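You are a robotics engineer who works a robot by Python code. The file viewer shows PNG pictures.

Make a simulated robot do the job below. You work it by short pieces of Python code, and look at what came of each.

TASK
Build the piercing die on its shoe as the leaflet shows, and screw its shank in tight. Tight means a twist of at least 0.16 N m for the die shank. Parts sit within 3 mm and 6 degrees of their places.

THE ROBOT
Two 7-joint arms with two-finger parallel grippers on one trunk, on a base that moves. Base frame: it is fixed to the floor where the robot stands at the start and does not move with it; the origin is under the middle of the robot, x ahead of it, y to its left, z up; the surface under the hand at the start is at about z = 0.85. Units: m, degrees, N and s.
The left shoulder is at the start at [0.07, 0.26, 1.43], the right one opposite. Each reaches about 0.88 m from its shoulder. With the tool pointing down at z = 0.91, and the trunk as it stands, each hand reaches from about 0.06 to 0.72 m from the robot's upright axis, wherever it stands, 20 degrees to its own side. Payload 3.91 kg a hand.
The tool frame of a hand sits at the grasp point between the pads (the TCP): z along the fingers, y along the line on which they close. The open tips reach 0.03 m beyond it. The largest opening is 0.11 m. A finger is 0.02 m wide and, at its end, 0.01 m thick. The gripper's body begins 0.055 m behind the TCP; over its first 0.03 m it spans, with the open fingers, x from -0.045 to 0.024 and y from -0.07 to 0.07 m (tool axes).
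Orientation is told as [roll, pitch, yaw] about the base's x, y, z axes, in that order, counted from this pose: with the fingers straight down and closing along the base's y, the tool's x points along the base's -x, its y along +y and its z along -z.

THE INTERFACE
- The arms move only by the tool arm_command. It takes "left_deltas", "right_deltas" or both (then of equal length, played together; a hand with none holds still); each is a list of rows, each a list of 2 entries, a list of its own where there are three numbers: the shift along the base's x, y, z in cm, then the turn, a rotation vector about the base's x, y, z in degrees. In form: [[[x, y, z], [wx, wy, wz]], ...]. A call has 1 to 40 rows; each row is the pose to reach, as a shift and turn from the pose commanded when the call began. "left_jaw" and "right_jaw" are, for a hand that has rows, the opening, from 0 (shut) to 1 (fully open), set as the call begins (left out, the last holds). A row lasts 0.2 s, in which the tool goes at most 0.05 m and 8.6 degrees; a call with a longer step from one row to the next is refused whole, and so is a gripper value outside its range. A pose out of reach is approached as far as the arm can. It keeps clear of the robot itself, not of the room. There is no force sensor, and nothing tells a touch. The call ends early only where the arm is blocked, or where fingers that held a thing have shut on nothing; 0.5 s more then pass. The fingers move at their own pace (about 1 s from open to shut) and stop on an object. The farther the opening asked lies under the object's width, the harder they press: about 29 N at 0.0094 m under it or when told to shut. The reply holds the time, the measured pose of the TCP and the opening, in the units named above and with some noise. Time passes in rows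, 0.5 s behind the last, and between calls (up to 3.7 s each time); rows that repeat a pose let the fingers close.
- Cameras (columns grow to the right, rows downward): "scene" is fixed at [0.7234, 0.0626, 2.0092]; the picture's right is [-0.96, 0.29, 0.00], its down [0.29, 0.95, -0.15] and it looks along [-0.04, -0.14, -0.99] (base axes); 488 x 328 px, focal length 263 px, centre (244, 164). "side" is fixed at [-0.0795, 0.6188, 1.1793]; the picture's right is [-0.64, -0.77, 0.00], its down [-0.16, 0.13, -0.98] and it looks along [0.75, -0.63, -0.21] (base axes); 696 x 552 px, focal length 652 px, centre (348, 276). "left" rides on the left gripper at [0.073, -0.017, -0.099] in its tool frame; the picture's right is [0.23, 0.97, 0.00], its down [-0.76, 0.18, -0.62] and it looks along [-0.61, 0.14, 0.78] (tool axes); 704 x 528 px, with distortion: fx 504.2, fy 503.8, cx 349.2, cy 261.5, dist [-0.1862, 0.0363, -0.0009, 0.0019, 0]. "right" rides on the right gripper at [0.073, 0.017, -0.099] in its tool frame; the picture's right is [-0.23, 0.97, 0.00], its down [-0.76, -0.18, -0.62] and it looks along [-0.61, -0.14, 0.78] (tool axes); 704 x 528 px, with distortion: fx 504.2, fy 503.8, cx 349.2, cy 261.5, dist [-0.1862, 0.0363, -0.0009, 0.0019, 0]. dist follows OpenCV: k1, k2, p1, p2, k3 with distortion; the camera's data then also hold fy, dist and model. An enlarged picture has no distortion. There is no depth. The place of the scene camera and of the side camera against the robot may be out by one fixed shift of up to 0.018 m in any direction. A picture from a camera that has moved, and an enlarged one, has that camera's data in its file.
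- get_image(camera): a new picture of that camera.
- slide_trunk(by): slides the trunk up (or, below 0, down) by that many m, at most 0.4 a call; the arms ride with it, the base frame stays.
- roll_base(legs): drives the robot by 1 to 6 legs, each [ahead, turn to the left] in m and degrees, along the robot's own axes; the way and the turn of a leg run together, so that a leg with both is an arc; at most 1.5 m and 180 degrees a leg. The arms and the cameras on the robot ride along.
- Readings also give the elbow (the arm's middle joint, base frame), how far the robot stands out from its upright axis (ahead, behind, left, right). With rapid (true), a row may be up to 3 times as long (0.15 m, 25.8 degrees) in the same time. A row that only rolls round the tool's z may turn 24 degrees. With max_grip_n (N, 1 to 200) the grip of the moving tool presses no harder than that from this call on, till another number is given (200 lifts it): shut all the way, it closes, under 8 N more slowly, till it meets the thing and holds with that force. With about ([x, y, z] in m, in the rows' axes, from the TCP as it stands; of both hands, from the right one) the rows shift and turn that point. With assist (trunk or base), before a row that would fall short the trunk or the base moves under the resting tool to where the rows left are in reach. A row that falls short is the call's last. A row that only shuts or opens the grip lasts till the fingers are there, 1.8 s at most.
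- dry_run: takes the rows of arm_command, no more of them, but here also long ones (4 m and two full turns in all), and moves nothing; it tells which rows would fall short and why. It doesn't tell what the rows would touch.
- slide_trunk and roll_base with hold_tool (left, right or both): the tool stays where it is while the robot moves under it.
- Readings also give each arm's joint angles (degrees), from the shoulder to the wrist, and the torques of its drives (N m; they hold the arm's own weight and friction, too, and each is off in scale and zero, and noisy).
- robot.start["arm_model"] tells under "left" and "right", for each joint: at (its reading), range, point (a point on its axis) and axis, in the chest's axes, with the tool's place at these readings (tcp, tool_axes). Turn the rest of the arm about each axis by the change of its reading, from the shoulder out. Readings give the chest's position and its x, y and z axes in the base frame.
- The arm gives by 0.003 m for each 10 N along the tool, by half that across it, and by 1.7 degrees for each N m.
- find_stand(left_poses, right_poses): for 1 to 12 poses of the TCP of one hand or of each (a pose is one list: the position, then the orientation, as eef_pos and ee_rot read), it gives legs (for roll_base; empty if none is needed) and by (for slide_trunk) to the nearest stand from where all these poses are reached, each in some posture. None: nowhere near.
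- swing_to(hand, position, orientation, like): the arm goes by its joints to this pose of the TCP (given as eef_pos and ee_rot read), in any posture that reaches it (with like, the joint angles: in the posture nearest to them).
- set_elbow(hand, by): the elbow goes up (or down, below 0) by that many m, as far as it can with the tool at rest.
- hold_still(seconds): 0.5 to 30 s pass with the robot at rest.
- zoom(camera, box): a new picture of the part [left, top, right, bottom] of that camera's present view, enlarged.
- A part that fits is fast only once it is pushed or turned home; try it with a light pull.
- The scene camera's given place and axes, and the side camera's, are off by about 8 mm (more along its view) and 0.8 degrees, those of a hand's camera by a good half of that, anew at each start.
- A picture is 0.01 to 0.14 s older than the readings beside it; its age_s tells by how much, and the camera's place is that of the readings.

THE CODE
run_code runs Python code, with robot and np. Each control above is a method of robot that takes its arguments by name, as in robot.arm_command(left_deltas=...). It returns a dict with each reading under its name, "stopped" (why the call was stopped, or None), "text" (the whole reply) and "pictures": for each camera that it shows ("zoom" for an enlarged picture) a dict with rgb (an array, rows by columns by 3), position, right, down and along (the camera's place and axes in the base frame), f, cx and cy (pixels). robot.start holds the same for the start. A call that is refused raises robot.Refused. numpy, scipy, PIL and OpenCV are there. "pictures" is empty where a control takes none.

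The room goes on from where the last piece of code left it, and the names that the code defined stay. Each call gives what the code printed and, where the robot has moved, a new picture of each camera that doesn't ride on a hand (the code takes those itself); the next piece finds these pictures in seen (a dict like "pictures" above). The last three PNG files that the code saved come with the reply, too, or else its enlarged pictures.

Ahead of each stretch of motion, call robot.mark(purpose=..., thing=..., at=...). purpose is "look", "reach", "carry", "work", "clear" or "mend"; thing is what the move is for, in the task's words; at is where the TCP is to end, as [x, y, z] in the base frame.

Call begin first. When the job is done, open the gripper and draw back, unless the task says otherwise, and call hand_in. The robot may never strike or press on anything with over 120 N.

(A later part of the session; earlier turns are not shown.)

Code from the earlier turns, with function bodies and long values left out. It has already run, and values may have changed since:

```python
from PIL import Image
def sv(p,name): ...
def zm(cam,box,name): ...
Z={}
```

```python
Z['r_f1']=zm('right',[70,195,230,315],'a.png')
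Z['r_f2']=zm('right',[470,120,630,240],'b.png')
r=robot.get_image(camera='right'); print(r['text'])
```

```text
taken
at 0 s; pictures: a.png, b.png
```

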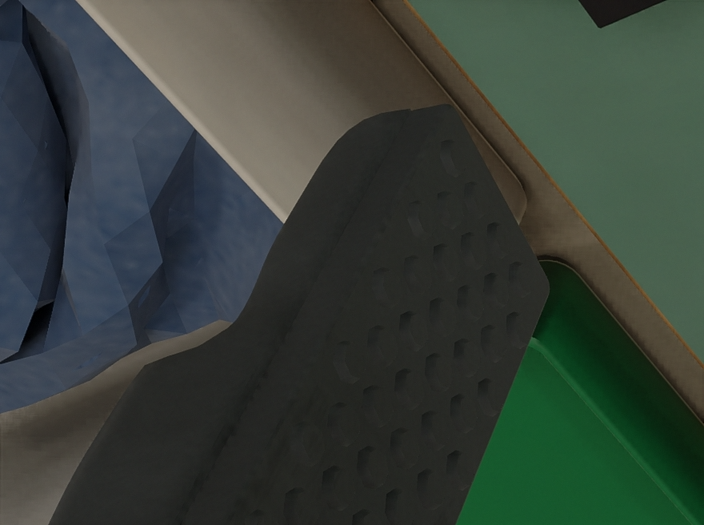

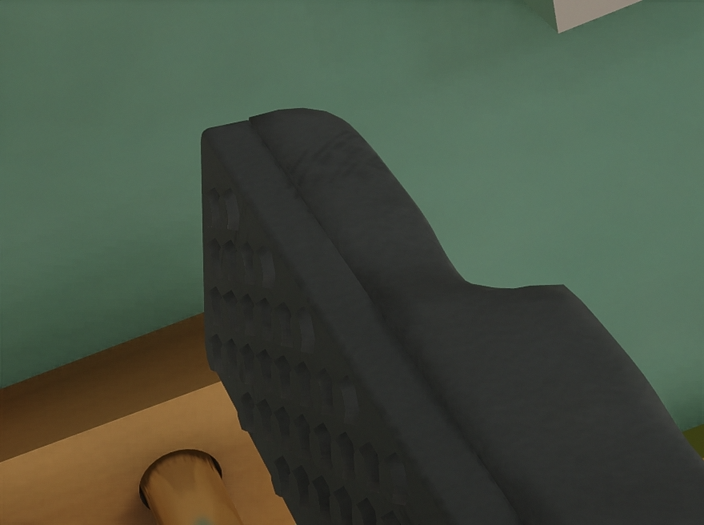

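```python
src='''
import numpy as np, cv2
from scipy.spatial.transform import Rotation as Rot
from scipy.optimize import least_squares
np.set_printoptions(precision=4,suppress=True,linewidth=150)
R0=np.diag([-1.,1,-1])
def Rtool(rpy): return Rot.from_euler('xyz',rpy,degrees=True).as_matrix()@R0
def rpy_of(R): return Rot.from_matrix(R@R0.T).as_euler('xyz',degrees=True)
def fk_q(h,q,cp,ca):
    m=robot.start['arm_model'][h]
    R=np.eye(3); t=np.zeros(3)
    for i in range(7):
        a=np.array(m['axis'][i]); a=a/np.linalg.norm(a); p=np.array(m['point'][i])
        Ri=Rot.from_rotvec(a*np.radians(q[i]-m['at'][i])).as_matrix()
        t=R@(p-Ri@p)+t; R=R@Ri
    C=np.array(ca).T
    return np.array(cp)+C@(R@np.array(m['tcp'])+t), C@R@np.array(m['tool_axes']).T
def fk(h,r): return fk_q(h,r[h+'_joint angles'],r['chest position'],r['chest axes'])
def camR(p):
    M=np.array([p['right'],p['down'],p['along']]).T
    u,s,vt=np.linalg.svd(M); return u@vt
'''
exec(src)
S0=robot.start
for h in ['left','right']:
    p,R=fk(h,S0); pic=S0['pictures'][h]
    print(h,p,rpy_of(R),R.T@(pic['position']-p)); print((R.T@camR(pic)).T)
OBS=[]
def ob(pic,d,s=1):
    for k,v in d.items(): OBS.append((pic,k,np.array(v,float)/s))
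ob('si_shoe',dict(shLF=(50,262),shLN=(292,329),shRN=(646,151),bL_LF=(138,221),bL_LN=(272,254),bL_RN=(338,222),bL_RF=(209,191),hL=(238,220),bR_LF=(394,113),bR_LN=(519,139),bR_RN=(570,115),bR_RF=(449,90),hR=(481,113.5),sq_LF=(349,187),sq_LN=(416,204),sq_RN=(460,183),sq_RF=(394,168),rd=(331,220),sp1=(398,355),shRN_b=(643,225),shLN_b=(290,418)))
ob('sc_shoe',dict(shRF=(110,83),shRN=(204,33),shLN=(331,257),bR_RF=(142,89),bR_RN=(195,60),bR_LN=(214,96),bR_LF=(162,125),hR=(178.5,92),bL_RF=(228,239),bL_RN=(280,210),bL_LN=(301,247),hL=(264.5,243.5),sp1=(391,246.5)))
ob('r_shoe',dict(shRN=(197,116),shRF=(253,479),shRN_b=(152,94),bR_RN=(325,182),bR_LN=(504,103),bR_LF=(512,326),bR_RF=(347,393),hR=(421,256),sq_RN=(566,102),sq_RF=(566,227)))
ob('r_rack',dict(rb=(246.5,146),p1=(628,354),p2=(484,398),rp=(333,328),qp=(219.5,366),sk=(116,394),rkRN=(46,316),rkRN_b=(52,278)))
ob('sc_rack',dict(sk=(282,78),qp=(336,172),rp=(392,274),p2=(429,334),p1=(489,443),rb=(528,229),rkRF=(227,87),rkRN=(318,41),rkLN=(590,534),rkLF=(498,585),rks=(560,591)),2)
ob('si_rack',dict(p1=(202,69),p2=(285,50),rp=(356,201),qp=(427,178),sk=(494,170),rb=(529,369.5),rkLF=(90,394),rkLN=(210,417),rkRN=(580,274),rkRN_b=(577,346),rks=(128,479)))
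ob('si_plates',dict(buLF=(199,177),buLN=(328,197),buRN=(628,98),buRF=(508,82),buL=(295,176),buC=(422,135.5),buR=(539,98),buLN_b=(328,269),brLF=(53,405),brLN=(205,436),brRN=(577,290),brRF=(436,265),brL=(170,404),brO=(281,362),brQ=(375,326),brR=(471,289.5),brLN_b=(205,476)))
ob('sc_brass',dict(brRF=(287,137),brRN=(418,59),brLN=(699,520),brLF=(567,603),brR=(380,143),brQ=(456,269),brO=(526,385),brL=(604,514)),2)
ob('sc_blue',dict(buRF=(276,121),buRN=(407,45),buLN=(673,495),buLF=(540,574),buR=(366,126),buC=(472,306),buL=(581,489)),2)
ob('sc_black',dict(bkRF=(336,157),bkRN=(464,95),bkLN=(707,533),bkLF=(577,600),bkR=(424,167),bkO=(490,288),bkQ=(550,399),bkL=(619,523),rb=(309,564)),2)
ob('si_black',dict(bkLF=(237,324),bkLN=(412,356),bkRN=(664,223),bkRF=(507,198),bkL=(352,325),bkQ=(429,287.5),bkO=(493,255),bkR=(560,221),bkLN_b=(410,401),rb=(81,211.5)))
ob('r_black',dict(bkRN=(68,321),bkRF=(154,441),bkLF=(627,238),bkLN=(567,90),bkR=(154.5,363),bkO=(281,307.5),bkQ=(403,254),bkL=(545,190),rb=(572,490)))
ob('si_left',dict(qA=(44,337),qB=(166,338),qC=(208,289),qD=(91,287),sp2=(591,188),qB_b=(172,430)))
ob('l_parts',dict(sp2=(204,212),qA=(558,442),qB=(533,355),qC=(413,416),qD=(442,498)))
ob('sc_left',dict(sp2=(230.5,155.5),qC=(220,236),qB=(243,248),qA=(231,272),qD=(208,260)))
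# finger corner obs: (pic, hand, stop, sx, sy, px)
FOBS=[('l_f1','left',0,1,-1,(514,149)),('l_f1','left',0,-1,-1,(512,385)),('l_f2','left',0,1,1,(272,82)),('l_f2','left',0,-1,1,(161,280)),
('r_f1','right',0,1,-1,(452,103)),('r_f1','right',0,-1,-1,(551,288)),('r_f2','right',0,1,1,(202,130)),('r_f2','right',0,-1,1,(205,352)),
('si_lf','left',0,-1,-1,(546,455)),('si_lf','left',0,1,-1,(598,463)),('si_lf','left',0,1,1,(186,515)),
('si_rf','right',0,-1,-1,(421,491)),('si_rf','right',0,1,-1,(487,493)),('si_rf','right',0,1,1,(252,503))]
for k in Z: Z[k]['cam']={'si':'side','sc':'scene','r':'right','l':'left','under':'side'}[k.split('_')[0]]; Z[k]['stop']=0
STOPS=[S0]
MNT={}
for h,sy in (('left',-1),('right',1)):
    p,R=fk(h,S0); MNT[h]=(np.array([0.073,0.017*sy,-0.099]),R.T@camR(S0['pictures'][h]))
GROUPS={'zsh':['shLF','shLN','shRN','shRF','sq_LF','sq_LN','sq_RN','sq_RF','rd'],'zboss':['hL','hR']+[a+b for a in('bL_','bR_') for b in('LF','LN','RN','RF')],
'zbu':['bu'+s for s in('LF','LN','RN','RF','L','C','R')],'zbr':['br'+s for s in('LF','LN','RN','RF','L','O','Q','R')],'zbk':['bk'+s for s in('LF','LN','RN','RF','L','O','Q','R')],'zq':['qA','qB','qC','qD'],'zsp':['sp1','sp2'],'zrk':['rkRF','rkRN','rkLN','rkLF']}
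def toolmeas(h,s):
    r=STOPS[s]; p,R=fk(h,r); return p,R
def app(p,R,d): return p+R@d[:3],R@Rot.from_rotvec(d[3:]).as_matrix()
def projc(pic,c,R,X):
    v=(np.asarray(X)-c)@R; x=v[...,0]/v[...,2]; y=v[...,1]/v[...,2]
    if 'dist' in pic:
        k1,k2,p1,p2,k3=pic['dist']; r2=x*x+y*y; g=1+k1*r2+k2*r2*r2
        x,y=x*g+2*p1*x*y+p2*(r2+2*x*x),y*g+p1*(r2+2*y*y)+2*p2*x*y
    return np.stack([pic['f']*x+pic['cx'],pic.get('fy',pic['f'])*y+pic['cy']],-1)
def rayc(pic,R,uv):
    if 'dist' in pic:
        K=np.array([[pic['f'],0,pic['cx']],[0,pic['fy'],pic['cy']],[0,0,1]])
        x,y=cv2.undistortPointsIter(np.array([[uv]],float),K,np.array(pic['dist']),None,None,(3,50,1e-10))[0,0]
    else: x=(uv[0]-pic['cx'])/pic['f']; y=(uv[1]-pic['cy'])/pic['f']
    d=R@np.array([x,y,1]); return d/np.linalg.norm(d)
CAL={c:np.zeros(6) for c in('side','scene','left','right')}; DT={}; P={}; FG=np.array([0.01,0.0,0.03])
def toolpose(h,s,DT_=None):
    p,R=TM(h,s); d=(DT if DT_ is None else DT_).get((h,s))
    return (p,R) if d is None else app(p,R,d)
_tm={}
def TM(h,s):
    if (h,s) not in _tm: _tm[(h,s)]=toolmeas(h,s)
    return _tm[(h,s)]
def campose(pic,CAL_=None,DT_=None):
    C=CAL if CAL_ is None else CAL_; c=pic['cam']
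    if c in('side','scene'):
        if '_R' not in pic: pic['_R']=camR(pic)
        return app(pic['position'],pic['_R'],C[c])
    p,R=toolpose(c,pic['stop'],DT_); return app(p+R@MNT[c][0],R@MNT[c][1],C[c])
def proj(pic,X): 
    if isinstance(pic,str): pic=Z[pic]
    return projc(pic,*campose(pic),X)
def onz(pic,uv,z):
    if isinstance(pic,str): pic=Z[pic]
    c,R=campose(pic); d=rayc(pic,R,uv); return c+d*(z-c[2])/d[2]
SIGT=[0.0005,0.002]
def BA(verbose=True):
    global FG
    names=sorted({o[1] for o in OBS})
    for n in names:
        if n not in P:
            o=[o for o in OBS if o[1]==n][-1]; P[n]=onz(o[0],o[2],0.87)
    st=sorted({(Z[o[0]]['cam'],Z[o[0]]['stop']) for o in OBS if Z[o[0]]['cam'] in('left','right')}|{(f[1],f[2]) for f in FOBS})
    cams=list(CAL)
    x0=np.concatenate([CAL[c] for c in cams]+[DT.get(s,np.zeros(6)) for s in st]+[FG]+[P[n] for n in names])
    def un(x):
        C={c:x[6*i:6*i+6] for i,c in enumerate(cams)}; D={s:x[24+6*i:30+6*i] for i,s in enumerate(st)}; k=24+6*len(st)
        return C,D,x[k:k+3],{n:x[k+3+3*i:k+6+3*i] for i,n in enumerate(names)}
    bypic={}
    for o in OBS: bypic.setdefault(o[0],[]).append(o)
    def res(x,rep=False):
        C,D,F,Q=un(x); out=[]
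        for k,os_ in bypic.items():
            pic=Z[k]; e=projc(pic,*campose(pic,C,D),np.array([Q[o[1]] for o in os_]))-np.array([o[2] for o in os_])
            out.append(e.ravel()/(0.6 if pic['cam']=='scene' else 1.2))
            if rep: print(k,'rms %.2f'%np.sqrt((e**2).mean()),[(o[1],ee.round(1)) for o,ee in zip(os_,e) if np.abs(ee).max()>2.5])
        for k,h,s,sx,sy,uv in FOBS:
            p,R=toolpose(h,s,D); g=STOPS[s][h+'_finger_gap']; pic=Z[k]
            e=projc(pic,*campose(pic,C,D),p+R@np.array([sx*F[0],sy*(g/2+F[1]),F[2]]))-uv; out.append(e/2)
            if rep and np.abs(e).max()>2.5: print(k,sx,sy,e)
        for c in cams:
            s=(0.015,0.014) if c in('side','scene') else (0.004,0.008)
            out+= [C[c][:3]/s[0],C[c][3:]/s[1]]
        for s in st: out+=[D[s][:3]/SIGT[0],D[s][3:]/SIGT[1]]
        out.append((F-[0.01,0,0.03])/[0.001,0.0005,0.001])
        for g in list(GROUPS.values())+[[n for n in names if n.endswith('_b')]]:
            z=np.array([Q[n][2] for n in g if n in Q]); out.append((z-z.mean())/0.0001)
        for n in names:
            if n.endswith('_b'): out.append((Q[n][:2]-Q[n[:-2]][:2])/0.0001)
        return np.concatenate(out)
    sol=least_squares(res,x0,x_scale=0.001,loss='soft_l1',f_scale=2,max_nfev=30)
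    C,D,FG,Q=un(sol.x); CAL.update(C); DT.update(D); P.update(Q)
    if verbose:
        res(sol.x,True); print('cost',sol.cost,'FG',FG)
        for c in cams: print(c,CAL[c][:3]*1000,np.degrees(CAL[c][3:]))
        for s in st: print(s,(DT[s][:3]*1000).round(2),np.degrees(DT[s][3:]).round(2))
BA()
for n in sorted(P): print(n,P[n])
```

```text
left [0.6292 0.1149 1.0825] [-0.0386 -0.1179 -0.0124] [ 0.0732 -0.0167 -0.0987]
[[ 0.2265  0.974  -0.0009]
 [-0.7637  0.177  -0.6208]
 [-0.6045  0.1413  0.784 ]]
right [ 0.5348 -0.3428  1.1742] [-0.0267  0.0167  0.0002] [ 0.0742  0.0183 -0.0966]
[[-0.2288  0.9735 -0.0006]
 [-0.7612 -0.1793 -0.6232]
 [-0.6068 -0.1421  0.782 ]]
si_shoe rms 7.49 [('shLN', array([-0.3, 20.8])), ('bL_LF', array([  0. , -33.5])), ('bL_RN', array([0.2, 3.3])), ('bL_RF', array([-0.3,  3.2])), ('hL', array([0., 4.])), ('bR_LN', array([-2.9,  0.5])), ('bR_RN', array([-2.8,  1.5])), ('bR_RF', array([-4.5,  1.5])), ('sq_RN', array([-0.2, -2.6])), ('sq_RF', array([-1.6, -3.5])), ('shRN_b', array([ -0.1, -25.6])), ('shLN_b', array([ 0.9, -5.2]))]
sc_shoe rms 4.14 [('shRF', array([-3. , -0.5])), ('shRN', array([-2.9, -0.5])), ('shLN', array([17.7,  7.9])), ('bR_RF', array([-3. , -1.3])), ('bR_RN', array([-3.3,  0.2])), ('bR_LN', array([-2.5, -0.3])), ('bR_LF', array([-3.1, -1.6])), ('hR', array([-3.2, -0.3]))]
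r_shoe rms 2.81 [('shRN', array([-4.8, -2.2])), ('shRN_b', array([10.9,  1.9]))]
r_rack rms 272.04 [('rb', array([ 1.2, -3.5])), ('p1', array([-648.8,  363.4])), ('p2', array([-588.8,  336.1])), ('rp', array([-222.8,  135.4])), ('qp', array([-200.7,  124.6])), ('sk', array([-158.6,   97. ])), ('rkRN', array([ 58.1, -61.3])), ('rkRN_b', array([ 56., -53.]))]
sc_rack rms 202.77 [('sk', array([-150.6,  -81.4])), ('qp', array([-175.6,  -92. ])), ('rp', array([-173.3,  -88.6])), ('p2', array([-562.3, -290.1])), ('p1', array([-560.7, -276.4])), ('rkRN', array([37.4, 25.2])), ('rks', array([63.7, 29.8]))]
si_rack rms 13.38 [('p1', array([-2., 28.])), ('p2', array([-2.1, 29.8])), ('rp', array([-1.9, 22.4])), ('qp', array([-1.9, 25. ])), ('sk', array([-1.9, 26.4])), ('rkLF', array([-0.4, -5.3])), ('rkLN', array([-0.2, -6.3])), ('rkRN', array([ 0.4, 18.6])), ('rkRN_b', array([0.9, 3.3]))]
si_plates rms 6.59 [('buLN', array([ 0.8, 25.1])), ('brLN', array([ 0.6, 28.7]))]
sc_brass rms 9.38 [('brLN', array([35.2, 12.9]))]
sc_blue rms 13.26 [('buLN', array([46.5, 17.4]))]
sc_black rms 6.67 [('bkLN', array([21.2, 18.5]))]
si_black rms 5.47 [('bkLN', array([-0.5, 19. ])), ('bkRN', array([ 6.1, -1.4])), ('bkRF', array([ 1.7, -3. ])), ('bkO', array([ 4.5, -1.5])), ('bkR', array([ 6.7, -1.4])), ('bkLN_b', array([  0.6, -10.5]))]
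r_black rms 15.03 [('bkRN', array([5.5, 2.6])), ('bkRF', array([ 6.3, -2.2])), ('bkLN', array([ 39.6, -48.8])), ('bkR', array([4.2, 0.8])), ('rb', array([ 1.1, -3.5]))]
si_left rms 8.56 [('sp2', array([1.3, 3.1])), ('qB_b', array([ -0.6, -29.3]))]
l_parts rms 2.71 [('qB', array([ 6.2, -5.5]))]
sc_left rms 1.01 []
l_f1 1 -1 [ 2.7276 -5.8976]
l_f1 -1 -1 [-0.3254 -3.1462]
l_f2 1 1 [-2.2701  3.1378]
l_f2 -1 1 [-3.0214  6.1336]
r_f1 1 -1 [-2.3499  5.2717]
r_f1 -1 -1 [2.5672 0.1769]
si_lf -1 -1 [-0.6508 -2.5814]
si_lf 1 1 [-9.0482 -1.2822]
si_rf -1 -1 [10.3308  6.4834]
si_rf 1 -1 [8.858  7.6872]
si_rf 1 1 [-0.0818 15.6912]
cost 15484.211649724954 FG [0.01   0.0025 0.0349]
side [ 5.2335 -5.3312 -1.8579] [ 0.0766 -0.0301 -0.0443]
scene [ 9.3917 10.9457 -7.7522] [ 0.2368 -0.6703 -0.6004]
left [-5.18    0.7274 -1.4986] [ 0.4844  0.508  -0.1727]
right [  5.6102 -10.2815 -11.7789] [-1.1123 -0.9779 -0.0475]
('left', 0) [1.96 1.04 0.16] [-0.16  0.36 -0.37]
('right', 0) [11.78 11.94  1.76] [ 0.75 -0.65  0.34]
bL_LF [0.6149 0.0429 0.889 ]
bL_LN [0.5316 0.0543 0.8891]
bL_RF [0.5931 0.0286 0.8891]
bL_RN [0.5399 0.0167 0.8891]
bR_LF [ 0.6231 -0.0911  0.8891]
bR_LN [ 0.5688 -0.1025  0.8891]
bR_RF [ 0.6314 -0.1286  0.8891]
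bR_RN [ 0.5767 -0.14    0.8891]
bkL [ 0.5964 -0.3412  0.8592]
bkLF [ 0.6201 -0.3167  0.8592]
bkLN [ 0.5537 -0.3107  0.8593]
bkLN_b [ 0.5537 -0.3106  0.8547]
bkO [ 0.6173 -0.4462  0.8592]
bkQ [ 0.6075 -0.3961  0.8592]
bkR [ 0.6281 -0.5013  0.8592]
bkRF [ 0.6599 -0.5153  0.8592]
bkRN [ 0.6047 -0.5255  0.8592]
brL [ 0.8073 -0.0432  0.8576]
brLF [ 0.8285 -0.0161  0.8576]
brLN [ 0.753  -0.0153  0.8577]
brLN_b [ 0.7529 -0.0152  0.8547]
brO [ 0.8223 -0.0965  0.8576]
brQ [ 0.8359 -0.1451  0.8576]
brR [ 0.8509 -0.1984  0.8576]
brRF [ 0.8832 -0.2104  0.8576]
brRN [ 0.8292 -0.2252  0.8576]
buC [ 0.9918 -0.2965  0.8711]
buL [ 0.9694 -0.2187  0.8711]
buLF [ 0.991  -0.1924  0.8711]
buLN [ 0.9083 -0.185   0.8712]
buLN_b [ 0.9073 -0.184   0.8548]
buR [ 1.0139 -0.3744  0.8711]
buRF [ 1.0455 -0.3859  0.8711]
buRN [ 0.992  -0.4007  0.8711]
hL [0.5625 0.0419 0.8891]
hR [ 0.5999 -0.1155  0.8891]
p1 [ 1.2251 -0.6913  0.866 ]
p2 [ 1.2423 -0.7742  0.8644]
qA [0.6512 0.3717 0.8699]
qB [0.6301 0.3502 0.8699]
qB_b [0.63   0.3502 0.8547]
qC [0.6536 0.3303 0.8699]
qD [0.6731 0.352  0.8699]
qp [ 0.9382 -0.5507  0.8709]
rb [ 0.7144 -0.3566  0.8688]
rd [ 0.5744 -0.0128  0.8755]
rkLF [ 0.7722 -0.1872  0.8777]
rkLN [ 0.724  -0.1987  0.8777]
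rkRF [ 0.8346 -0.4632  0.8778]
rkRN [ 0.7578 -0.4385  0.8779]
rkRN_b [ 0.7578 -0.4385  0.8548]
rks [ 0.6955 -0.1332  0.8722]
rp [ 0.9223 -0.4862  0.8726]
shLF [0.6038 0.0907 0.8755]
shLN [0.4919 0.082  0.8755]
shLN_b [0.4918 0.082  0.8547]
shRF [ 0.6579 -0.1443  0.8755]
shRN [ 0.5587 -0.1658  0.8755]
shRN_b [ 0.5592 -0.1658  0.8547]
sk [ 0.9314 -0.5891  0.87  ]
sp1 [0.4511 0.0765 0.8852]
sp2 [0.6165 0.2442 0.8852]
sq_LF [ 0.5972 -0.0436  0.8755]
sq_LN [ 0.5676 -0.0487  0.8755]
sq_RF [ 0.6069 -0.0757  0.8754]
sq_RN [ 0.577  -0.0814  0.8754]
at 0 s; pictures: none, as the robot has not moved
```

```python
_ls=least_squares
def least_squares(res,x0,**k):
    s=_ls(res,x0,x_scale=0.001,method='lm',max_nfev=20000)
    return s
P.clear(); DT.clear()
for c in CAL: CAL[c]=np.zeros(6)
BA()
for n in sorted(P): print(n,P[n])
```

```text
si_shoe rms 0.57 []
sc_shoe rms 0.44 []
r_shoe rms 0.46 []
r_rack rms 0.43 []
sc_rack rms 0.15 []
si_rack rms 0.43 []
si_plates rms 0.35 []
sc_brass rms 0.14 []
sc_blue rms 0.16 []
sc_black rms 0.22 []
si_black rms 0.65 []
r_black rms 0.57 []
si_left rms 0.61 []
l_parts rms 0.45 []
sc_left rms 0.51 []
cost 41.7557145482329 FG [0.0097 0.0007 0.0305]
side [ -1.9626 -11.747    5.9918] [ 0.0046  0.3318 -0.0411]
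scene [-11.7632  -3.482   -4.8362] [-0.3589  0.1069 -0.2351]
left [-3.9282  1.232  -0.4676] [-0.0728  0.0712  0.0623]
right [  2.0923  -3.4087 -10.4113] [ 0.4414  0.0942 -0.1533]
('left', 0) [ 0.2  -0.14  0.19] [-0.02  0.02 -0.01]
('right', 0) [-0.18  0.15 -0.18] [-0.03  0.01  0.06]
bL_LF [0.5903 0.0649 0.8944]
bL_LN [0.5378 0.0514 0.8944]
bL_RF [0.5992 0.0253 0.8944]
bL_RN [0.546  0.0137 0.8944]
bR_LF [ 0.6254 -0.0923  0.8944]
bR_LN [ 0.5714 -0.1039  0.8944]
bR_RF [ 0.6335 -0.1304  0.8944]
bR_RN [ 0.5795 -0.1419  0.8944]
bkL [ 0.5993 -0.3425  0.8637]
bkLF [ 0.6227 -0.318   0.8637]
bkLN [ 0.5687 -0.3291  0.8637]
bkLN_b [ 0.5687 -0.3291  0.8499]
bkO [ 0.6196 -0.4454  0.8637]
bkQ [ 0.61   -0.3966  0.8637]
bkR [ 0.6301 -0.4993  0.8637]
bkRF [ 0.6608 -0.5132  0.8637]
bkRN [ 0.6069 -0.5234  0.8637]
brL [ 0.8119 -0.0475  0.8616]
brLF [ 0.8332 -0.0207  0.8616]
brLN [ 0.7797 -0.0357  0.8616]
brLN_b [ 0.7797 -0.0357  0.8499]
brO [ 0.8262 -0.1006  0.8616]
brQ [ 0.8393 -0.1489  0.8616]
brR [ 0.8537 -0.2018  0.8616]
brRF [ 0.8855 -0.2139  0.8615]
brRN [ 0.8318 -0.2283  0.8615]
buC [ 0.9922 -0.2995  0.8751]
buL [ 0.9709 -0.2225  0.8751]
buLF [ 0.9926 -0.1966  0.8751]
buLN [ 0.9392 -0.2112  0.8751]
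buLN_b [ 0.9392 -0.2112  0.8499]
buR [ 1.013  -0.3765  0.8751]
buRF [ 1.0441 -0.3879  0.8751]
buRN [ 0.991  -0.4024  0.8751]
hL [0.5688 0.0386 0.8944]
hR [ 0.6025 -0.1171  0.8944]
p1 [ 0.7591 -0.2265  0.9941]
p2 [ 0.7706 -0.28    0.994 ]
qA [0.6606 0.3669 0.8734]
qB [0.6409 0.3452 0.8734]
qB_b [0.6409 0.3452 0.8499]
qC [0.6623 0.3258 0.8734]
qD [0.682  0.3473 0.8734]
qp [ 0.7937 -0.3872  0.9297]
rb [ 0.7152 -0.3566  0.8735]
rd [ 0.5799 -0.0156  0.8799]
rkLF [ 0.7763 -0.1911  0.8798]
rkLN [ 0.7281 -0.2023  0.8797]
rkRF [ 0.8354 -0.4642  0.8798]
rkRN [ 0.7872 -0.4745  0.8798]
rkRN_b [ 0.7872 -0.4745  0.8499]
rks [ 0.7497 -0.1848  0.8558]
rp [ 0.7818 -0.3331  0.9296]
shLF [0.6093 0.088  0.8799]
shLN [0.5114 0.0673 0.8799]
shLN_b [0.5114 0.0673 0.8499]
shRF [ 0.6596 -0.1457  0.8799]
shRN [ 0.5621 -0.1667  0.8799]
shRN_b [ 0.5621 -0.1667  0.8499]
sk [ 0.8056 -0.4405  0.9244]
sp1 [0.4577 0.074  0.8897]
sp2 [0.6239 0.2406 0.8898]
sq_LF [ 0.6027 -0.0466  0.8799]
sq_LN [ 0.573  -0.0516  0.8799]
sq_RF [ 0.6087 -0.0755  0.8799]
sq_RN [ 0.579  -0.0812  0.8799]
at 0 s; pictures: none, as the robot has not moved
```

```python
def zk(key,cam,box,name=None,up=1):
    r=robot.zoom(camera=cam,box=[int(round(b)) for b in box]); p=dict(r['pictures']['zoom']); p['cam']=cam; p['stop']=len(STOPS)-1; Z[key]=p
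    if name:
        im=Image.fromarray(p['rgb'])
        if up>1: im=im.resize((im.width*up,im.height*up),Image.BICUBIC)
        im.save(name)
    return p
zk('sc_robot','scene',[230,30,488,250],'a.png',2)
zk('si_rh','side',[500,0,640,111],'b.png')
zk('si_under','side',[400,300,696,552],'c.png')
sc=dict(S0['pictures']['scene']); sc['cam']='scene'; Z['sc0']=sc
si=dict(S0['pictures']['side']); si['cam']='side'; Z['si0']=si
C0=(P['hL']+P['hR'])/2; V=(P['hL']-P['hR']); V/=np.linalg.norm(V); U=np.array([V[1],-V[0],0])
def uv(p): d=np.array(p)-C0; return np.array([d@U,d@V,p[2]])
for px in [(245,60),(362,262),(131,117)]: p=onz(sc,px,0.85); print(p,uv(p))
def tri(*obs):
    A=np.zeros((3,3)); b=np.zeros(3); L=[]
    for k,px in obs:
        pic=Z[k]; c,R=campose(pic); d=rayc(pic,R,px); M=np.eye(3)-np.outer(d,d); A+=M; b+=M@c; L.append((M,c))
    x=np.linalg.solve(A,b); return x,[round(float(np.linalg.norm(M@(x-c)))*1000,2) for M,c in L]
x,e=tri(('sc0',(186,225)),('si0',(207,184))); print('leaflet top',x,e,uv(x))
x,e=tri(('sc0',(229,204)),('si0',(273,347))); print('leaflet bot',x,e,uv(x))
# pocket depth
def depth(pic,top,px):
    zs=np.linspace(top[2]-0.15,top[2]+0.15,3001); X=np.c_[np.full_like(zs,top[0]),np.full_like(zs,top[1]),zs]; e=np.linalg.norm(proj(pic,X)-px,axis=1); return zs[e.argmin()],e.min()
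print('pocket floor',depth('r_shoe',P['sq_LF'],(672,159)))
for n,k,a,b,z in [('rb','r_black',(540,490),(604,490),.8735),('hR','r_shoe',(379,262),(464,248),.8944),('bkL','r_black',(517,190),(573,190),.8637),('sp','l_parts',(128,225),(279,195),.8898),('spi','l_parts',(159,222),(250,203),.8898)]:
    print(n,np.linalg.norm(onz(k,a,z)-onz(k,b,z)))
```

```text
[ 0.5361 -0.5823  0.85  ] [-0.1632 -0.5203  0.85  ]
[0.3219 0.4414 0.85  ] [-0.1563  0.5255  0.85  ]
[ 1.1183 -0.4617  0.85  ] [ 0.4313 -0.5255  0.85  ]
leaflet top [0.9403 0.0756 1.1134] [1.61, 1.61] [0.3709 0.0373 1.1134]
leaflet bot [0.7961 0.046  0.8526] [0.09, 0.09] [0.2237 0.0388 0.8526]
pocket floor (np.float64(0.8696892570146891), np.float64(3.77284573450449))
rb 0.025312715808885104
hR 0.01970634787504089
bkL 0.01921789053498914
sp 0.03189064855826968
spi 0.019226903253613366
at 0 s; pictures: a.png, b.png, c.png
```

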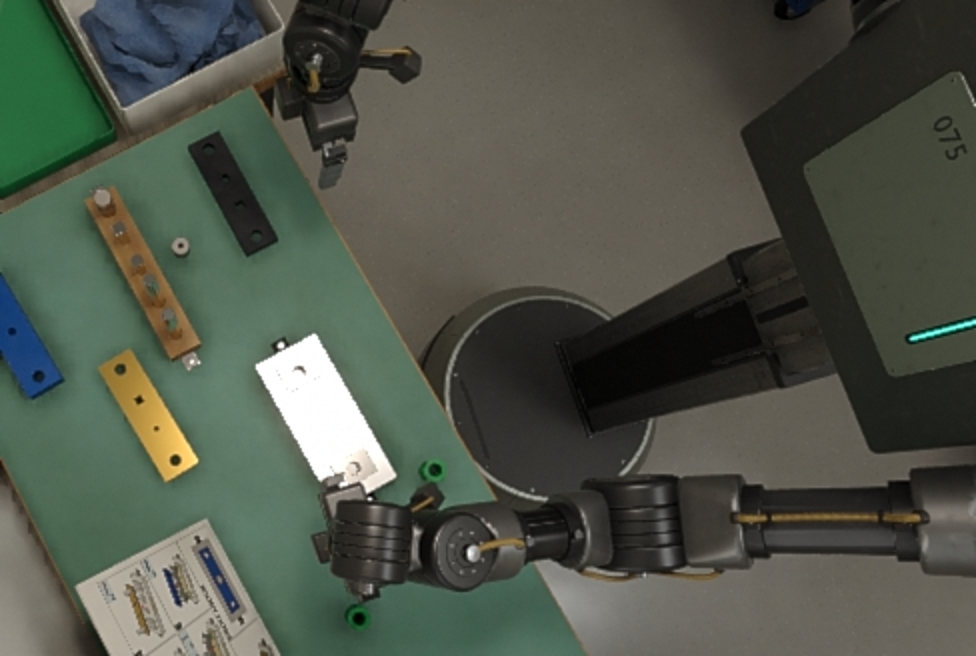

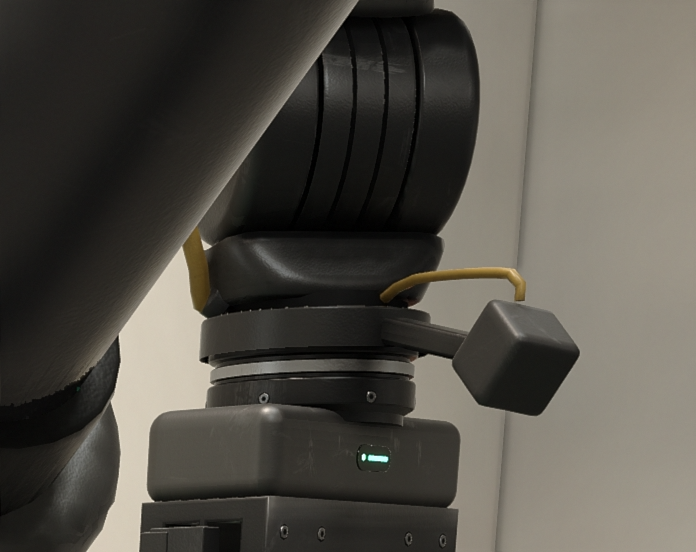

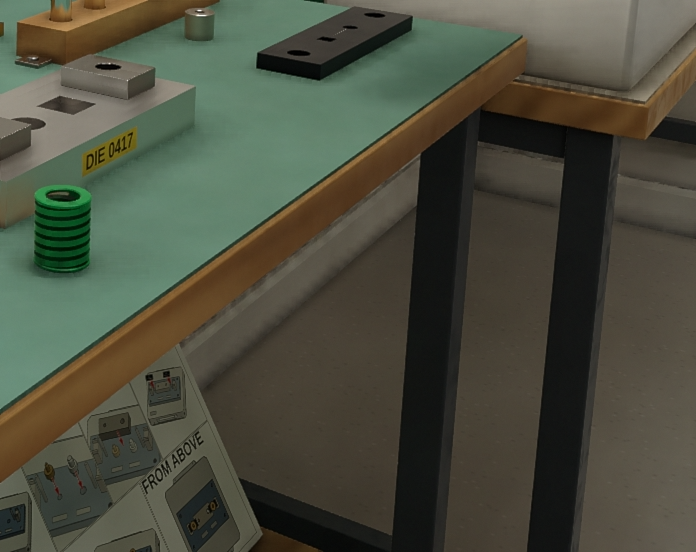

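```python
def onv(pic,px,v):
    pic=Z[pic]; c,R=campose(pic); d=rayc(pic,R,px); return c+d*(v-(c-C0)@V)/(d@V)
for v in(-0.5,-0.48,-0.45): print('leg right edge',uv(onv('si_under',(478,125),v)),'leg mid edge',uv(onv('si_under',(462,135),v)),'left',uv(onv('si_under',(421,160),v)),'shelf',uv(onv('si_under',(262,529),v)),uv(onv('si_under',(320,550),v)))
for z in (0.25,0.3,0.35): print([onz('sc_robot',np.array(p)/2,z) for p in[(447,420),(655,400),(545,298),(550,500)]])
print(onz('sc_robot',(423/2,375/2),0.05),onz('sc_robot',(520/2,287/2),0.05))
YAW=np.degrees(np.arctan2(U[1],U[0])); print(YAW)
def W(u,v,z): p=C0+u*U+v*V; p[2]=z; return p
import numpy as np
def mkfk(h):
    m=S0['arm_model'][h]; A=np.array(m['axis']); A/=np.linalg.norm(A,axis=1)[:,None]; Pp=np.array(m['point']); at=np.array(m['at']); T=np.array(m['tcp']); TA=np.array(m['tool_axes']).T
    def f(q):
        Rs=Rot.from_rotvec(A*np.radians(q-at)[:,None]).as_matrix(); R=np.eye(3); t=np.zeros(3)
        for i in range(7):
            if i==3: el=R@Pp[3]+t
            t=R@(Pp[i]-Rs[i]@Pp[i])+t; R=R@Rs[i]
        return R@T+t,R@TA,el
    return f,np.array(m['range'])
FK={h:mkfk(h) for h in('left','right')}
def ik(h,p,yaw,base,hd,zc,q0=None):
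    f,rg=FK[h]; Rz=Rot.from_euler('z',hd,degrees=True).as_matrix(); pc=Rz.T@(p-np.array([base[0],base[1],zc])); Rc=Rz.T@Rtool([0,0,yaw])
    mid=rg.mean(1); hw=(rg[:,1]-rg[:,0])/2
    def res(q):
        t,R,_=f(np.r_[q,0]); return np.r_[(t-pc)*100,(R[:,2]-Rc[:,2])*30,0.05*((q-mid[:6])/hw[:6])**4]
    s=_ls(res,np.array([60,30,-60,70,-50,-40.]) if q0 is None else q0[:6],bounds=(rg[:6,0],rg[:6,1]))
    t,R,el=f(np.r_[s.x,0]); a=np.degrees(np.arctan2((R.T@Rc)[1,0],(R.T@Rc)[0,0]))*(1 if h=='right' else -1)
    return np.r_[s.x,a].round(0),round(np.linalg.norm(t-pc)*1000,1),uv(Rz@el+[base[0],base[1],zc]).round(2)
b=W(-0.43,0.0,0); hd=YAW+22; zc=1.31
for h,n,u,v,z,y in [('left','sq',.156,.361,.893,-42),('left','sq',.156,.361,.96,-42),('left','pocket',0,-.025,.915,-78),('left','sp2',.0965,.2655,.9,-78),('left','sp1',-.1,.138,.9,-78),('left','hR',0,-.08,1.06,-78),('left','hL',0,.08,1.06,-78),
 ('right','rb',.06,-.3375,.893,102),('right','pocket',0,.025,.915,102),('right','p1',.13,-.22,1.05,102),('right','hL',0,.08,1.05,102),('right','hR',0,-.08,1.05,102),('right','brass',.2235,-.136,.883,102),('right','C',0,0,1.07,102),('right','black',-.052,-.379,.883,-78),('right','blackup',-.052,-.3,1.05,-120),('right','blue',.342,-.34,.888,105),('right','shank',.13,-.44,.93,102)]:
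    print(h,n,*ik(h,W(u,v,z),y,b,hd,zc))
```

```text
leg right edge [-0.1404 -0.5     0.7664] leg mid edge [-0.127 -0.5    0.754] left [-0.0917 -0.5     0.7218] shelf [ 0.0447 -0.5     0.2803] [-0.0193 -0.5     0.2827]
leg right edge [-0.1461 -0.48    0.773 ] leg mid edge [-0.1329 -0.48    0.7608] left [-0.0982 -0.48    0.7291] shelf [ 0.0361 -0.48    0.2945] [-0.0269 -0.48    0.2969]
leg right edge [-0.1546 -0.45    0.7829] leg mid edge [-0.1418 -0.45    0.771 ] left [-0.1078 -0.45    0.7401] shelf [ 0.0232 -0.45    0.3159] [-0.0383 -0.45    0.3182]
[array([ 0.2381, -0.0153,  0.25  ]), array([-0.2312,  0.0762,  0.25  ]), array([-0.0714, -0.2208,  0.25  ]), array([0.0748, 0.221 , 0.25  ])]
[array([ 0.2521, -0.0132,  0.3   ]), array([-0.2038,  0.0756,  0.3   ]), array([-0.0485, -0.213 ,  0.3   ]), array([0.0934, 0.2164, 0.3   ])]
[array([ 0.2662, -0.0112,  0.35  ]), array([-0.1765,  0.0751,  0.35  ]), array([-0.0257, -0.2051,  0.35  ]), array([0.1121, 0.2117, 0.35  ])]
[ 0.2036 -0.1502  0.05  ] [-0.1104 -0.2984  0.05  ]
12.199719884943299
left sq [  80.  -12. -147.   21.  -51.   44.   68.] 2.5 [-0.1   0.31  1.22]
left sq [  89.   -9. -137.   30.  -61.   38.   64.] 0.0 [-0.09  0.33  1.28]
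left pocket [ 70. -23. -92.  67. -84. -19.  66.] 19.6 [-0.1   0.22  1.2 ]
left sp2 [  84.   -3. -116.   57.  -65.    8.   41.] 0.0 [-0.1   0.36  1.26]
left sp1 [  86.   -5. -118.  108.  -65.  -12.   90.] 0.0 [-0.09  0.35  1.27]
left hR [ 95. -23. -92.  82. -78.   4.  84.] 48.8 [-0.09  0.23  1.34]
left hL [ 109.  -15. -111.   92.  -64.   17.   85.] 0.0 [-0.1   0.28  1.41]
right rb [ 67.  79. -98. 115. -64. -16.  54.] 0.0 [-0.04 -0.52  1.27]
right pocket [  89.   17. -119.  115.  -63.  -13.  118.] 0.0 [ 0.11 -0.15  1.29]
right p1 [ 115.   59. -126.  117.  -72.    5.   78.] 0.0 [ 0.04 -0.43  1.39]
right hL [ 110.   10. -116.  118.  -61.    7.  127.] 0.0 [ 0.08 -0.11  1.42]
right hR [ 112.   33. -121.  140.  -64.   -2.  123.] 0.0 [ 0.09 -0.27  1.42]
right brass [  82.   39. -111.   77.  -63.   -1.   61.] 0.0 [ 0.1  -0.3   1.26]
right C [ 114.   21. -117.  131.  -62.    5.  128.] 0.0 [ 0.09 -0.19  1.44]
right black [   5.   91.  -53.  128.  -48.  -26. -131.] 0.0 [-0.11 -0.56  1.3 ]
right blackup [ 139.   82. -147.  144.  -80.    1.  -57.] 35.8 [-0.07 -0.54  1.35]
right blue [  78.   34. -141.   21.  -49.   45.   30.] 0.0 [ 0.1  -0.28  1.22]
right shank [ 75.  84. -98.  94. -68.  -3.  32.] 0.0 [-0.06 -0.53  1.29]
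at 0 s; pictures: none, as the robot has not moved
```

```python
LA=[('left','sq',.156,.361,.893,-42),('left','pocket',0,-.025,.915,-78),('left','sp2',.0965,.2655,.9,-78),('left','sp1',-.1,.138,.9,-78),('left','hR',0,-.08,1.06,-78),('left','hRlow',0,-.08,0.95,-78),('left','hL',0,.08,1.06,-78),
 ('right','rb',.06,-.3375,.893,102),('right','pocket',0,.025,.915,102),('right','p1',.13,-.22,1.05,102),('right','hL',0,.08,1.05,102),('right','hLlow',0,.08,.98,102),('right','hR',0,-.08,1.05,102),('right','brass',.2235,-.136,.883,102),('right','C',0,0,1.07,102),('right','black',-.052,-.379,.883,-78),('right','blackup',-.052,-.3,1.05,-120),('right','qp',.13,-.385,.95,102)]
LB=[('right','blue',.342,-.34,.888,105),('right','blueup',.32,-.32,.96,105),('right','shank',.13,-.44,.93,102),('right','C',0,0,1.07,102),('right','C',0,0,1.0,102)]
for vb,th,zc in [(0.0,0,1.40),(0.04,0,1.40)]:
    b=W(-0.435,vb,0); print('---',vb,th,zc)
    for h,n,u,v,z,y in LA: print(h,n,*ik(h,W(u,v,z),y,b,YAW+th,zc))
    for th2,zc2 in[(35,1.35),(45,1.40)]:
        print('B',th2)
        for h,n,u,v,z,y in LB: print(h,n,*ik(h,W(u,v,z),y,b,YAW+th2,zc2))
```

```text
--- 0.0 0 1.4
left sq [  70.   29. -104.   50.  -61.    0.   60.] 0.0 [-0.04  0.41  1.27]
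left pocket [  73.   -7. -113.   77.  -66.  -12.   85.] 0.0 [-0.01  0.19  1.28]
left sp2 [  72.   29. -107.   76.  -61.  -10.   47.] 0.0 [-0.04  0.42  1.28]
left sp1 [  70.   17. -119.  112.  -64.  -31.   94.] 0.0 [-0.02  0.34  1.26]
left hR [  95.  -15. -113.   86.  -66.    6.  101.] 0.0 [-0.01  0.14  1.42]
left hRlow [  77.  -15. -113.   72.  -68.   -6.   88.] 0.0 [-0.02  0.13  1.31]
left hL [  98.    8. -118.  111.  -62.   -2.  100.] 0.0 [0.01 0.29 1.44]
right rb [  68.   40. -104.   83.  -60.  -13.   42.] 0.0 [-0.08 -0.48  1.28]
right pocket [  73.   -7. -113.   77.  -66.  -12.   85.] 0.0 [-0.01 -0.19  1.28]
right p1 [  95.   23. -118.   87.  -64.    6.   64.] 0.0 [-0.01 -0.38  1.41]
right hL [  93.  -15. -113.   86.  -66.    5.  101.] 0.0 [-0.01 -0.14  1.41]
right hLlow [  82.  -15. -113.   77.  -68.   -3.   93.] 0.0 [-0.01 -0.14  1.34]
right hR [  96.    8. -118.  110.  -63.   -3.  100.] 0.0 [ 0.01 -0.29  1.43]
right brass [ 51.  -7. -10.  23. -13. -74. -65.] 0.0 [-0.06 -0.21  1.19]
right C [  98.   -3. -116.  102.  -63.    3.  104.] 0.0 [ 0.01 -0.21  1.44]
right black [  58.   55.  -99.  102.  -58.  -25. -138.] 0.0 [-0.16 -0.55  1.27]
right blackup [  96.   45. -121.  129.  -66.  -13.  -58.] 0.0 [-0.08 -0.51  1.41]
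right qp [  78.   38. -109.   70.  -62.   -0.   33.] 0.0 [-0.06 -0.47  1.33]
B 35
right blue [  68.   54. -113.   27.  -56.   29.   17.] 0.0 [ 0.12 -0.28  1.25]
right blueup [  81.   68. -108.   56.  -66.   12.   24.] 0.0 [ 0.1  -0.36  1.31]
right shank [  5. 100. -62.  96. -33.   5.  38.] 0.0 [-0.   -0.48  1.39]
right C [ 109.   35. -123.  141.  -64.   -6.  135.] 0.0 [ 0.14 -0.16  1.44]
right C [  96.   36. -122.  135.  -65.  -17.  130.] 0.0 [ 0.15 -0.15  1.37]
B 45
right blue [  49.   64. -104.   27.  -44.   33.   22.] 0.0 [ 0.13 -0.27  1.27]
right blueup [ 53.  80. -88.  57. -57.  12.  23.] 0.0 [ 0.11 -0.34  1.34]
right shank [ -8.  98. -80.  90.  -2.   8.  46.] 0.0 [ 0.07 -0.4   1.42]
right C [ 111.   39. -147.  144.  -49.  -22.  134.] 3.3 [ 0.16 -0.08  1.48]
right C [  84.   48. -122.  137.  -66.  -29.  129.] 0.0 [ 0.17 -0.13  1.35]
--- 0.04 0 1.4
left sq [  70.   26. -104.   53.  -61.   -1.   65.] 0.0 [-0.03  0.44  1.27]
left pocket [  71.  -13. -111.   69.  -68.  -11.   83.] 0.0 [-0.03  0.19  1.27]
left sp2 [  72.   24. -108.   76.  -61.  -10.   52.] 0.0 [-0.03  0.43  1.28]
left sp1 [  71.   10. -120.  109.  -65.  -28.   98.] 0.0 [-0.01  0.34  1.26]
left hR [  93.  -21. -112.   77.  -68.    8.   98.] 0.0 [-0.02  0.14  1.41]
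left hRlow [  74.  -21. -110.   61.  -71.   -6.   83.] 0.0 [-0.04  0.14  1.3 ]
left hL [  97.    2. -117.  106.  -62.   -0.  102.] 0.0 [0.01 0.29 1.43]
right rb [  67.   44. -102.   81.  -59.  -12.   36.] 0.0 [-0.1  -0.46  1.28]
right pocket [  74.   -1. -114.   84.  -64.  -13.   86.] 0.0 [-0.01 -0.18  1.28]
right p1 [  95.   28. -118.   87.  -65.    5.   59.] 0.0 [-0.02 -0.37  1.41]
right hL [  94.   -9. -115.   93.  -64.    3.  102.] 0.0 [ 0.   -0.13  1.42]
right hLlow [  83.   -9. -115.   85.  -66.   -4.   95.] 0.0 [-0.   -0.13  1.34]
right hR [  96.   14. -119.  113.  -63.   -5.   97.] 0.0 [ 0.01 -0.29  1.43]
right brass [ 50.  -3. -10.  26. -23. -75. -59.] 0.0 [-0.06 -0.2   1.18]
right C [  99.    2. -117.  107.  -62.    1.  103.] 0.0 [ 0.01 -0.21  1.44]
right black [  56.   59.  -95.  100.  -57.  -22. -145.] 0.0 [-0.18 -0.53  1.27]
right blackup [  96.   53. -120.  128.  -67.  -12.  -66.] 0.0 [-0.11 -0.5   1.41]
right qp [  77.   41. -108.   66.  -62.    2.   27.] 0.0 [-0.07 -0.45  1.32]
B 35
right blue [  67.   54. -126.   22.  -47.   40.   22.] 0.0 [ 0.11 -0.25  1.24]
right blueup [  79.   69. -108.   51.  -65.   14.   17.] 0.0 [ 0.1  -0.32  1.31]
right shank [  4. 101. -66.  91. -28.  10.  35.] 0.0 [-0.   -0.44  1.39]
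right C [ 122.   32. -147.  144.  -45.  -11.  129.] 3.1 [ 0.12 -0.12  1.5 ]
right C [  96.   42. -124.  139.  -66.  -19.  127.] 0.0 [ 0.15 -0.15  1.36]
B 45
right blue [  46.   63. -117.   22.  -30.   44.   33.] 0.0 [ 0.12 -0.23  1.26]
right blueup [ 49.  81. -87.  52. -56.  17.  18.] 0.0 [ 0.11 -0.3   1.34]
right shank [-11.  97. -84.  84.   5.  13.  47.] 0.0 [ 0.07 -0.36  1.41]
right C [ 110.   49. -147.  144.  -52.  -21.  125.] 16.8 [ 0.17 -0.11  1.47]
right C [  82.   56. -122.  140.  -67.  -32.  124.] 0.0 [ 0.17 -0.14  1.35]
at 0 s; pictures: none, as the robot has not moved
```

```python
print('vase',onz('si0',(619,241),0.83))
def rec(r,show=True):
    r=dict(r); STOPS.append(r); s=len(STOPS)-1
    for c,p in r.get('pictures',{}).items():
        p=dict(p); p['cam']=c; p['stop']=s; Z[f'{c}@{s}']=p
    if show:
        print('stop',s,'t',r['clock'],'stopped:',r['stopped'])
        for h in('left','right'):
            p,R=fk(h,r); print(h,'eef',r[h+'_eef_pos'],r[h+'_ee_rot'],'fk',p,rpy_of(R).round(2),'uv',uv(p),'gap',r[h+'_finger_gap']); print('   q',r[h+'_joint angles'],'tq',r[h+'_joint torques'])
    return r
b=W(-0.435,0.02,0); a=np.degrees(np.arctan2(b[1],b[0])); d=np.hypot(b[0],b[1]); print(b,a,d)
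QC=np.mean([P[k] for k in('qA','qB','qC','qD')],0)
robot.mark(purpose='reach',thing='square die button',at=[float(QC[0]),float(QC[1]),0.893])
r=rec(robot.roll_base(legs=[[0,float(a)],[float(d),0],[0,float(YAW+2-a)]])); print(r['text'])
r=rec(robot.slide_trunk(by=-0.05)); print(r['text'])
```

```text
vase [ 1.0818 -1.6367  0.83  ]
[ 0.1563 -0.1116  0.    ] -35.53665307968446 0.19203252456902198
stop 1 t 6.1 stopped: None
left eef [0.7408, 0.1519, 1.0821] [0.0, 0.0, 14.2] fk [0.7396 0.152  1.0834] [-0.04 -0.12 14.19] uv [0.1909 0.1544 1.0834] gap 0.1102
   q [42.3, -11.5, -5.1, 70.3, -12.4, -114.0, 22.9] tq [20.34, -3.9, -0.03, 7.13, 0.19, -0.54, -0.12]
right eef [0.7609, -0.3131, 1.1738] [0.0, 0.1, 14.2] fk [ 0.7608 -0.3138  1.1751] [-0.    0.02 14.19] uv [ 0.1132 -0.3054  1.1751] gap 0.1101
   q [98.1, 43.7, -101.6, 96.2, -83.4, 5.2, 142.2] tq [19.37, -0.67, 6.64, 0.87, 0.02, -0.11, -0.29]
clock: 6.1
left_eef_pos: [0.7408, 0.1519, 1.0821]
left_ee_rot: [0.0, 0.0, 14.2]
left_finger_gap: 0.1102
left_joint angles: [42.3, -11.5, -5.1, 70.3, -12.4, -114.0, 22.9]
left_joint torques: [20.34, -3.9, -0.03, 7.13, 0.19, -0.54, -0.12]
left_elbow: [0.4433, 0.146, 1.178]
right_eef_pos: [0.7609, -0.3131, 1.1738]
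right_ee_rot: [0.0, 0.1, 14.2]
right_finger_gap: 0.1101
right_joint angles: [98.1, 43.7, -101.6, 96.2, -83.4, 5.2, 142.2]
right_joint torques: [19.37, -0.67, 6.64, 0.87, 0.02, -0.11, -0.29]
right_elbow: [0.6321, -0.514, 1.4649]
trunk travel left (down, up): [-0.94, 0.0]
robot x, y, heading: [0.1585, -0.1106, 14.1]
stands out: [0.679, 0.284, 0.328, 0.575]
chest position: [0.1581, -0.1135, 1.4305]
chest axes: [[0.9695, 0.245, -0.0003], [-0.245, 0.9695, -0.0004], [0.0002, 0.0004, 1.0]]
stop 2 t 7.3 stopped: None
left eef [0.74, 0.1504, 1.0332] [0.0, 0.0, 14.2] fk [0.7403 0.1513 1.0337] [-0.   -0.09 14.16] uv [0.1913 0.1535 1.0337] gap 0.1102
   q [42.4, -11.4, -5.5, 70.2, -11.5, -114.0, 22.3] tq [20.5, -3.93, -0.38, 6.61, 0.16, -0.44, -0.14]
right eef [0.7612, -0.3147, 1.1253] [0.0, 0.0, 14.1] fk [ 0.7609 -0.3153  1.1252] [ 0.03 -0.02 14.08] uv [ 0.113  -0.3068  1.1252] gap 0.1101
   q [98.1, 43.8, -101.5, 96.2, -83.5, 5.2, 142.2] tq [19.28, -0.95, 5.78, 0.37, 0.1, -0.13, -0.39]
clock: 7.3
left_eef_pos: [0.74, 0.1504, 1.0332]
left_ee_rot: [0.0, 0.0, 14.2]
left_finger_gap: 0.1102
left_joint angles: [42.4, -11.4, -5.5, 70.2, -11.5, -114.0, 22.3]
left_joint torques: [20.5, -3.93, -0.38, 6.61, 0.16, -0.44, -0.14]
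left_elbow: [0.4459, 0.1489, 1.1258]
right_eef_pos: [0.7612, -0.3147, 1.1253]
right_ee_rot: [0.0, 0.0, 14.1]
right_finger_gap: 0.1101
right_joint angles: [98.1, 43.8, -101.5, 96.2, -83.5, 5.2, 142.2]
right_joint torques: [19.28, -0.95, 5.78, 0.37, 0.1, -0.13, -0.39]
right_elbow: [0.6322, -0.5112, 1.4138]
trunk travel left (down, up): [-0.89, 0.05]
robot x, y, heading: [0.1585, -0.1106, 14.1]
stands out: [0.679, 0.284, 0.327, 0.576]
chest position: [0.1581, -0.1142, 1.38]
chest axes: [[0.9696, 0.2447, 0.0003], [-0.2447, 0.9696, 0.0], [-0.0002, -0.0001, 1.0]]
at 7 s; pictures: scene, side
```

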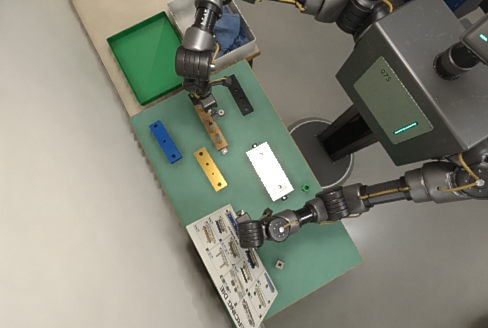

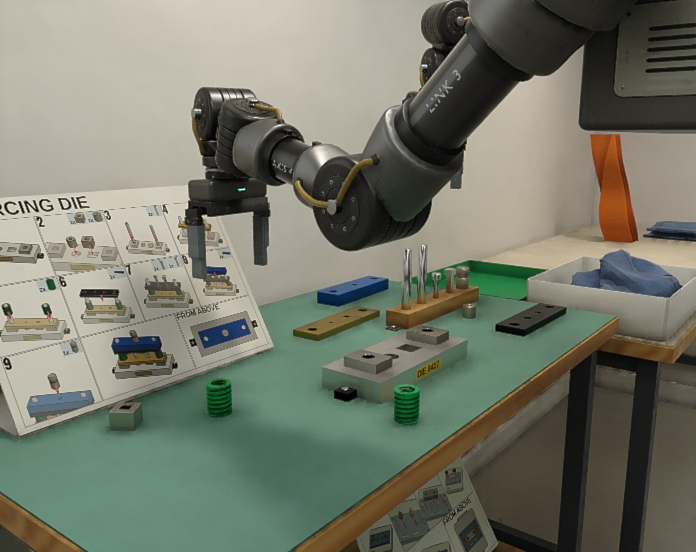

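```python
def gi(cam,name=None):
    r=robot.get_image(camera=cam); p=dict(r['pictures'][cam]); p['cam']=cam; p['stop']=len(STOPS)-1; Z[f"{cam}@{p['stop']}"]=p
    if name: sv(p,name)
    return p
for h,n in(('left','a.png'),('right','b.png')):
    for i in range(3):
        pic=gi(h,n); r=STOPS[-1]; p,R=fk(h,r); R2=Rtool(r[h+'_ee_rot'])
        print(h,pic['position'],R.T@(pic['position']-p),R2.T@(pic['position']-r[h+'_eef_pos']),np.degrees(Rot.from_matrix(R.T@camR(pic)@MNT[h][1].T).as_rotvec()))
print(robot.get_image(camera='left').keys())
zk('sc_shoe2','scene',[222,138,318,202],'c.png',2)
```

```text
left [0.6726 0.1155 1.1326] [ 0.0742 -0.0181 -0.099 ] [ 0.0739 -0.0173 -0.0994] [ 0.0723 -0.2214 -0.0226]
left [0.6726 0.1155 1.1326] [ 0.0742 -0.0181 -0.099 ] [ 0.0739 -0.0173 -0.0994] [ 0.0723 -0.2214 -0.0226]
left [0.6726 0.1155 1.1326] [ 0.0742 -0.0181 -0.099 ] [ 0.0739 -0.0173 -0.0994] [ 0.0723 -0.2214 -0.0226]
right [ 0.6861 -0.3161  1.2224] [ 0.0728  0.0175 -0.0972] [ 0.0732  0.0169 -0.0971] [-0.0406  0.0124 -0.1901]
right [ 0.6861 -0.3161  1.2224] [ 0.0728  0.0175 -0.0972] [ 0.0732  0.0169 -0.0971] [-0.0406  0.0124 -0.1901]
right [ 0.6861 -0.3161  1.2224] [ 0.0728  0.0175 -0.0972] [ 0.0732  0.0169 -0.0971] [-0.0406  0.0124 -0.1901]
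dict_keys(['stopped', 'text', 'taken', 'pictures'])
at 7 s; pictures: a.png, b.png, c.png
```

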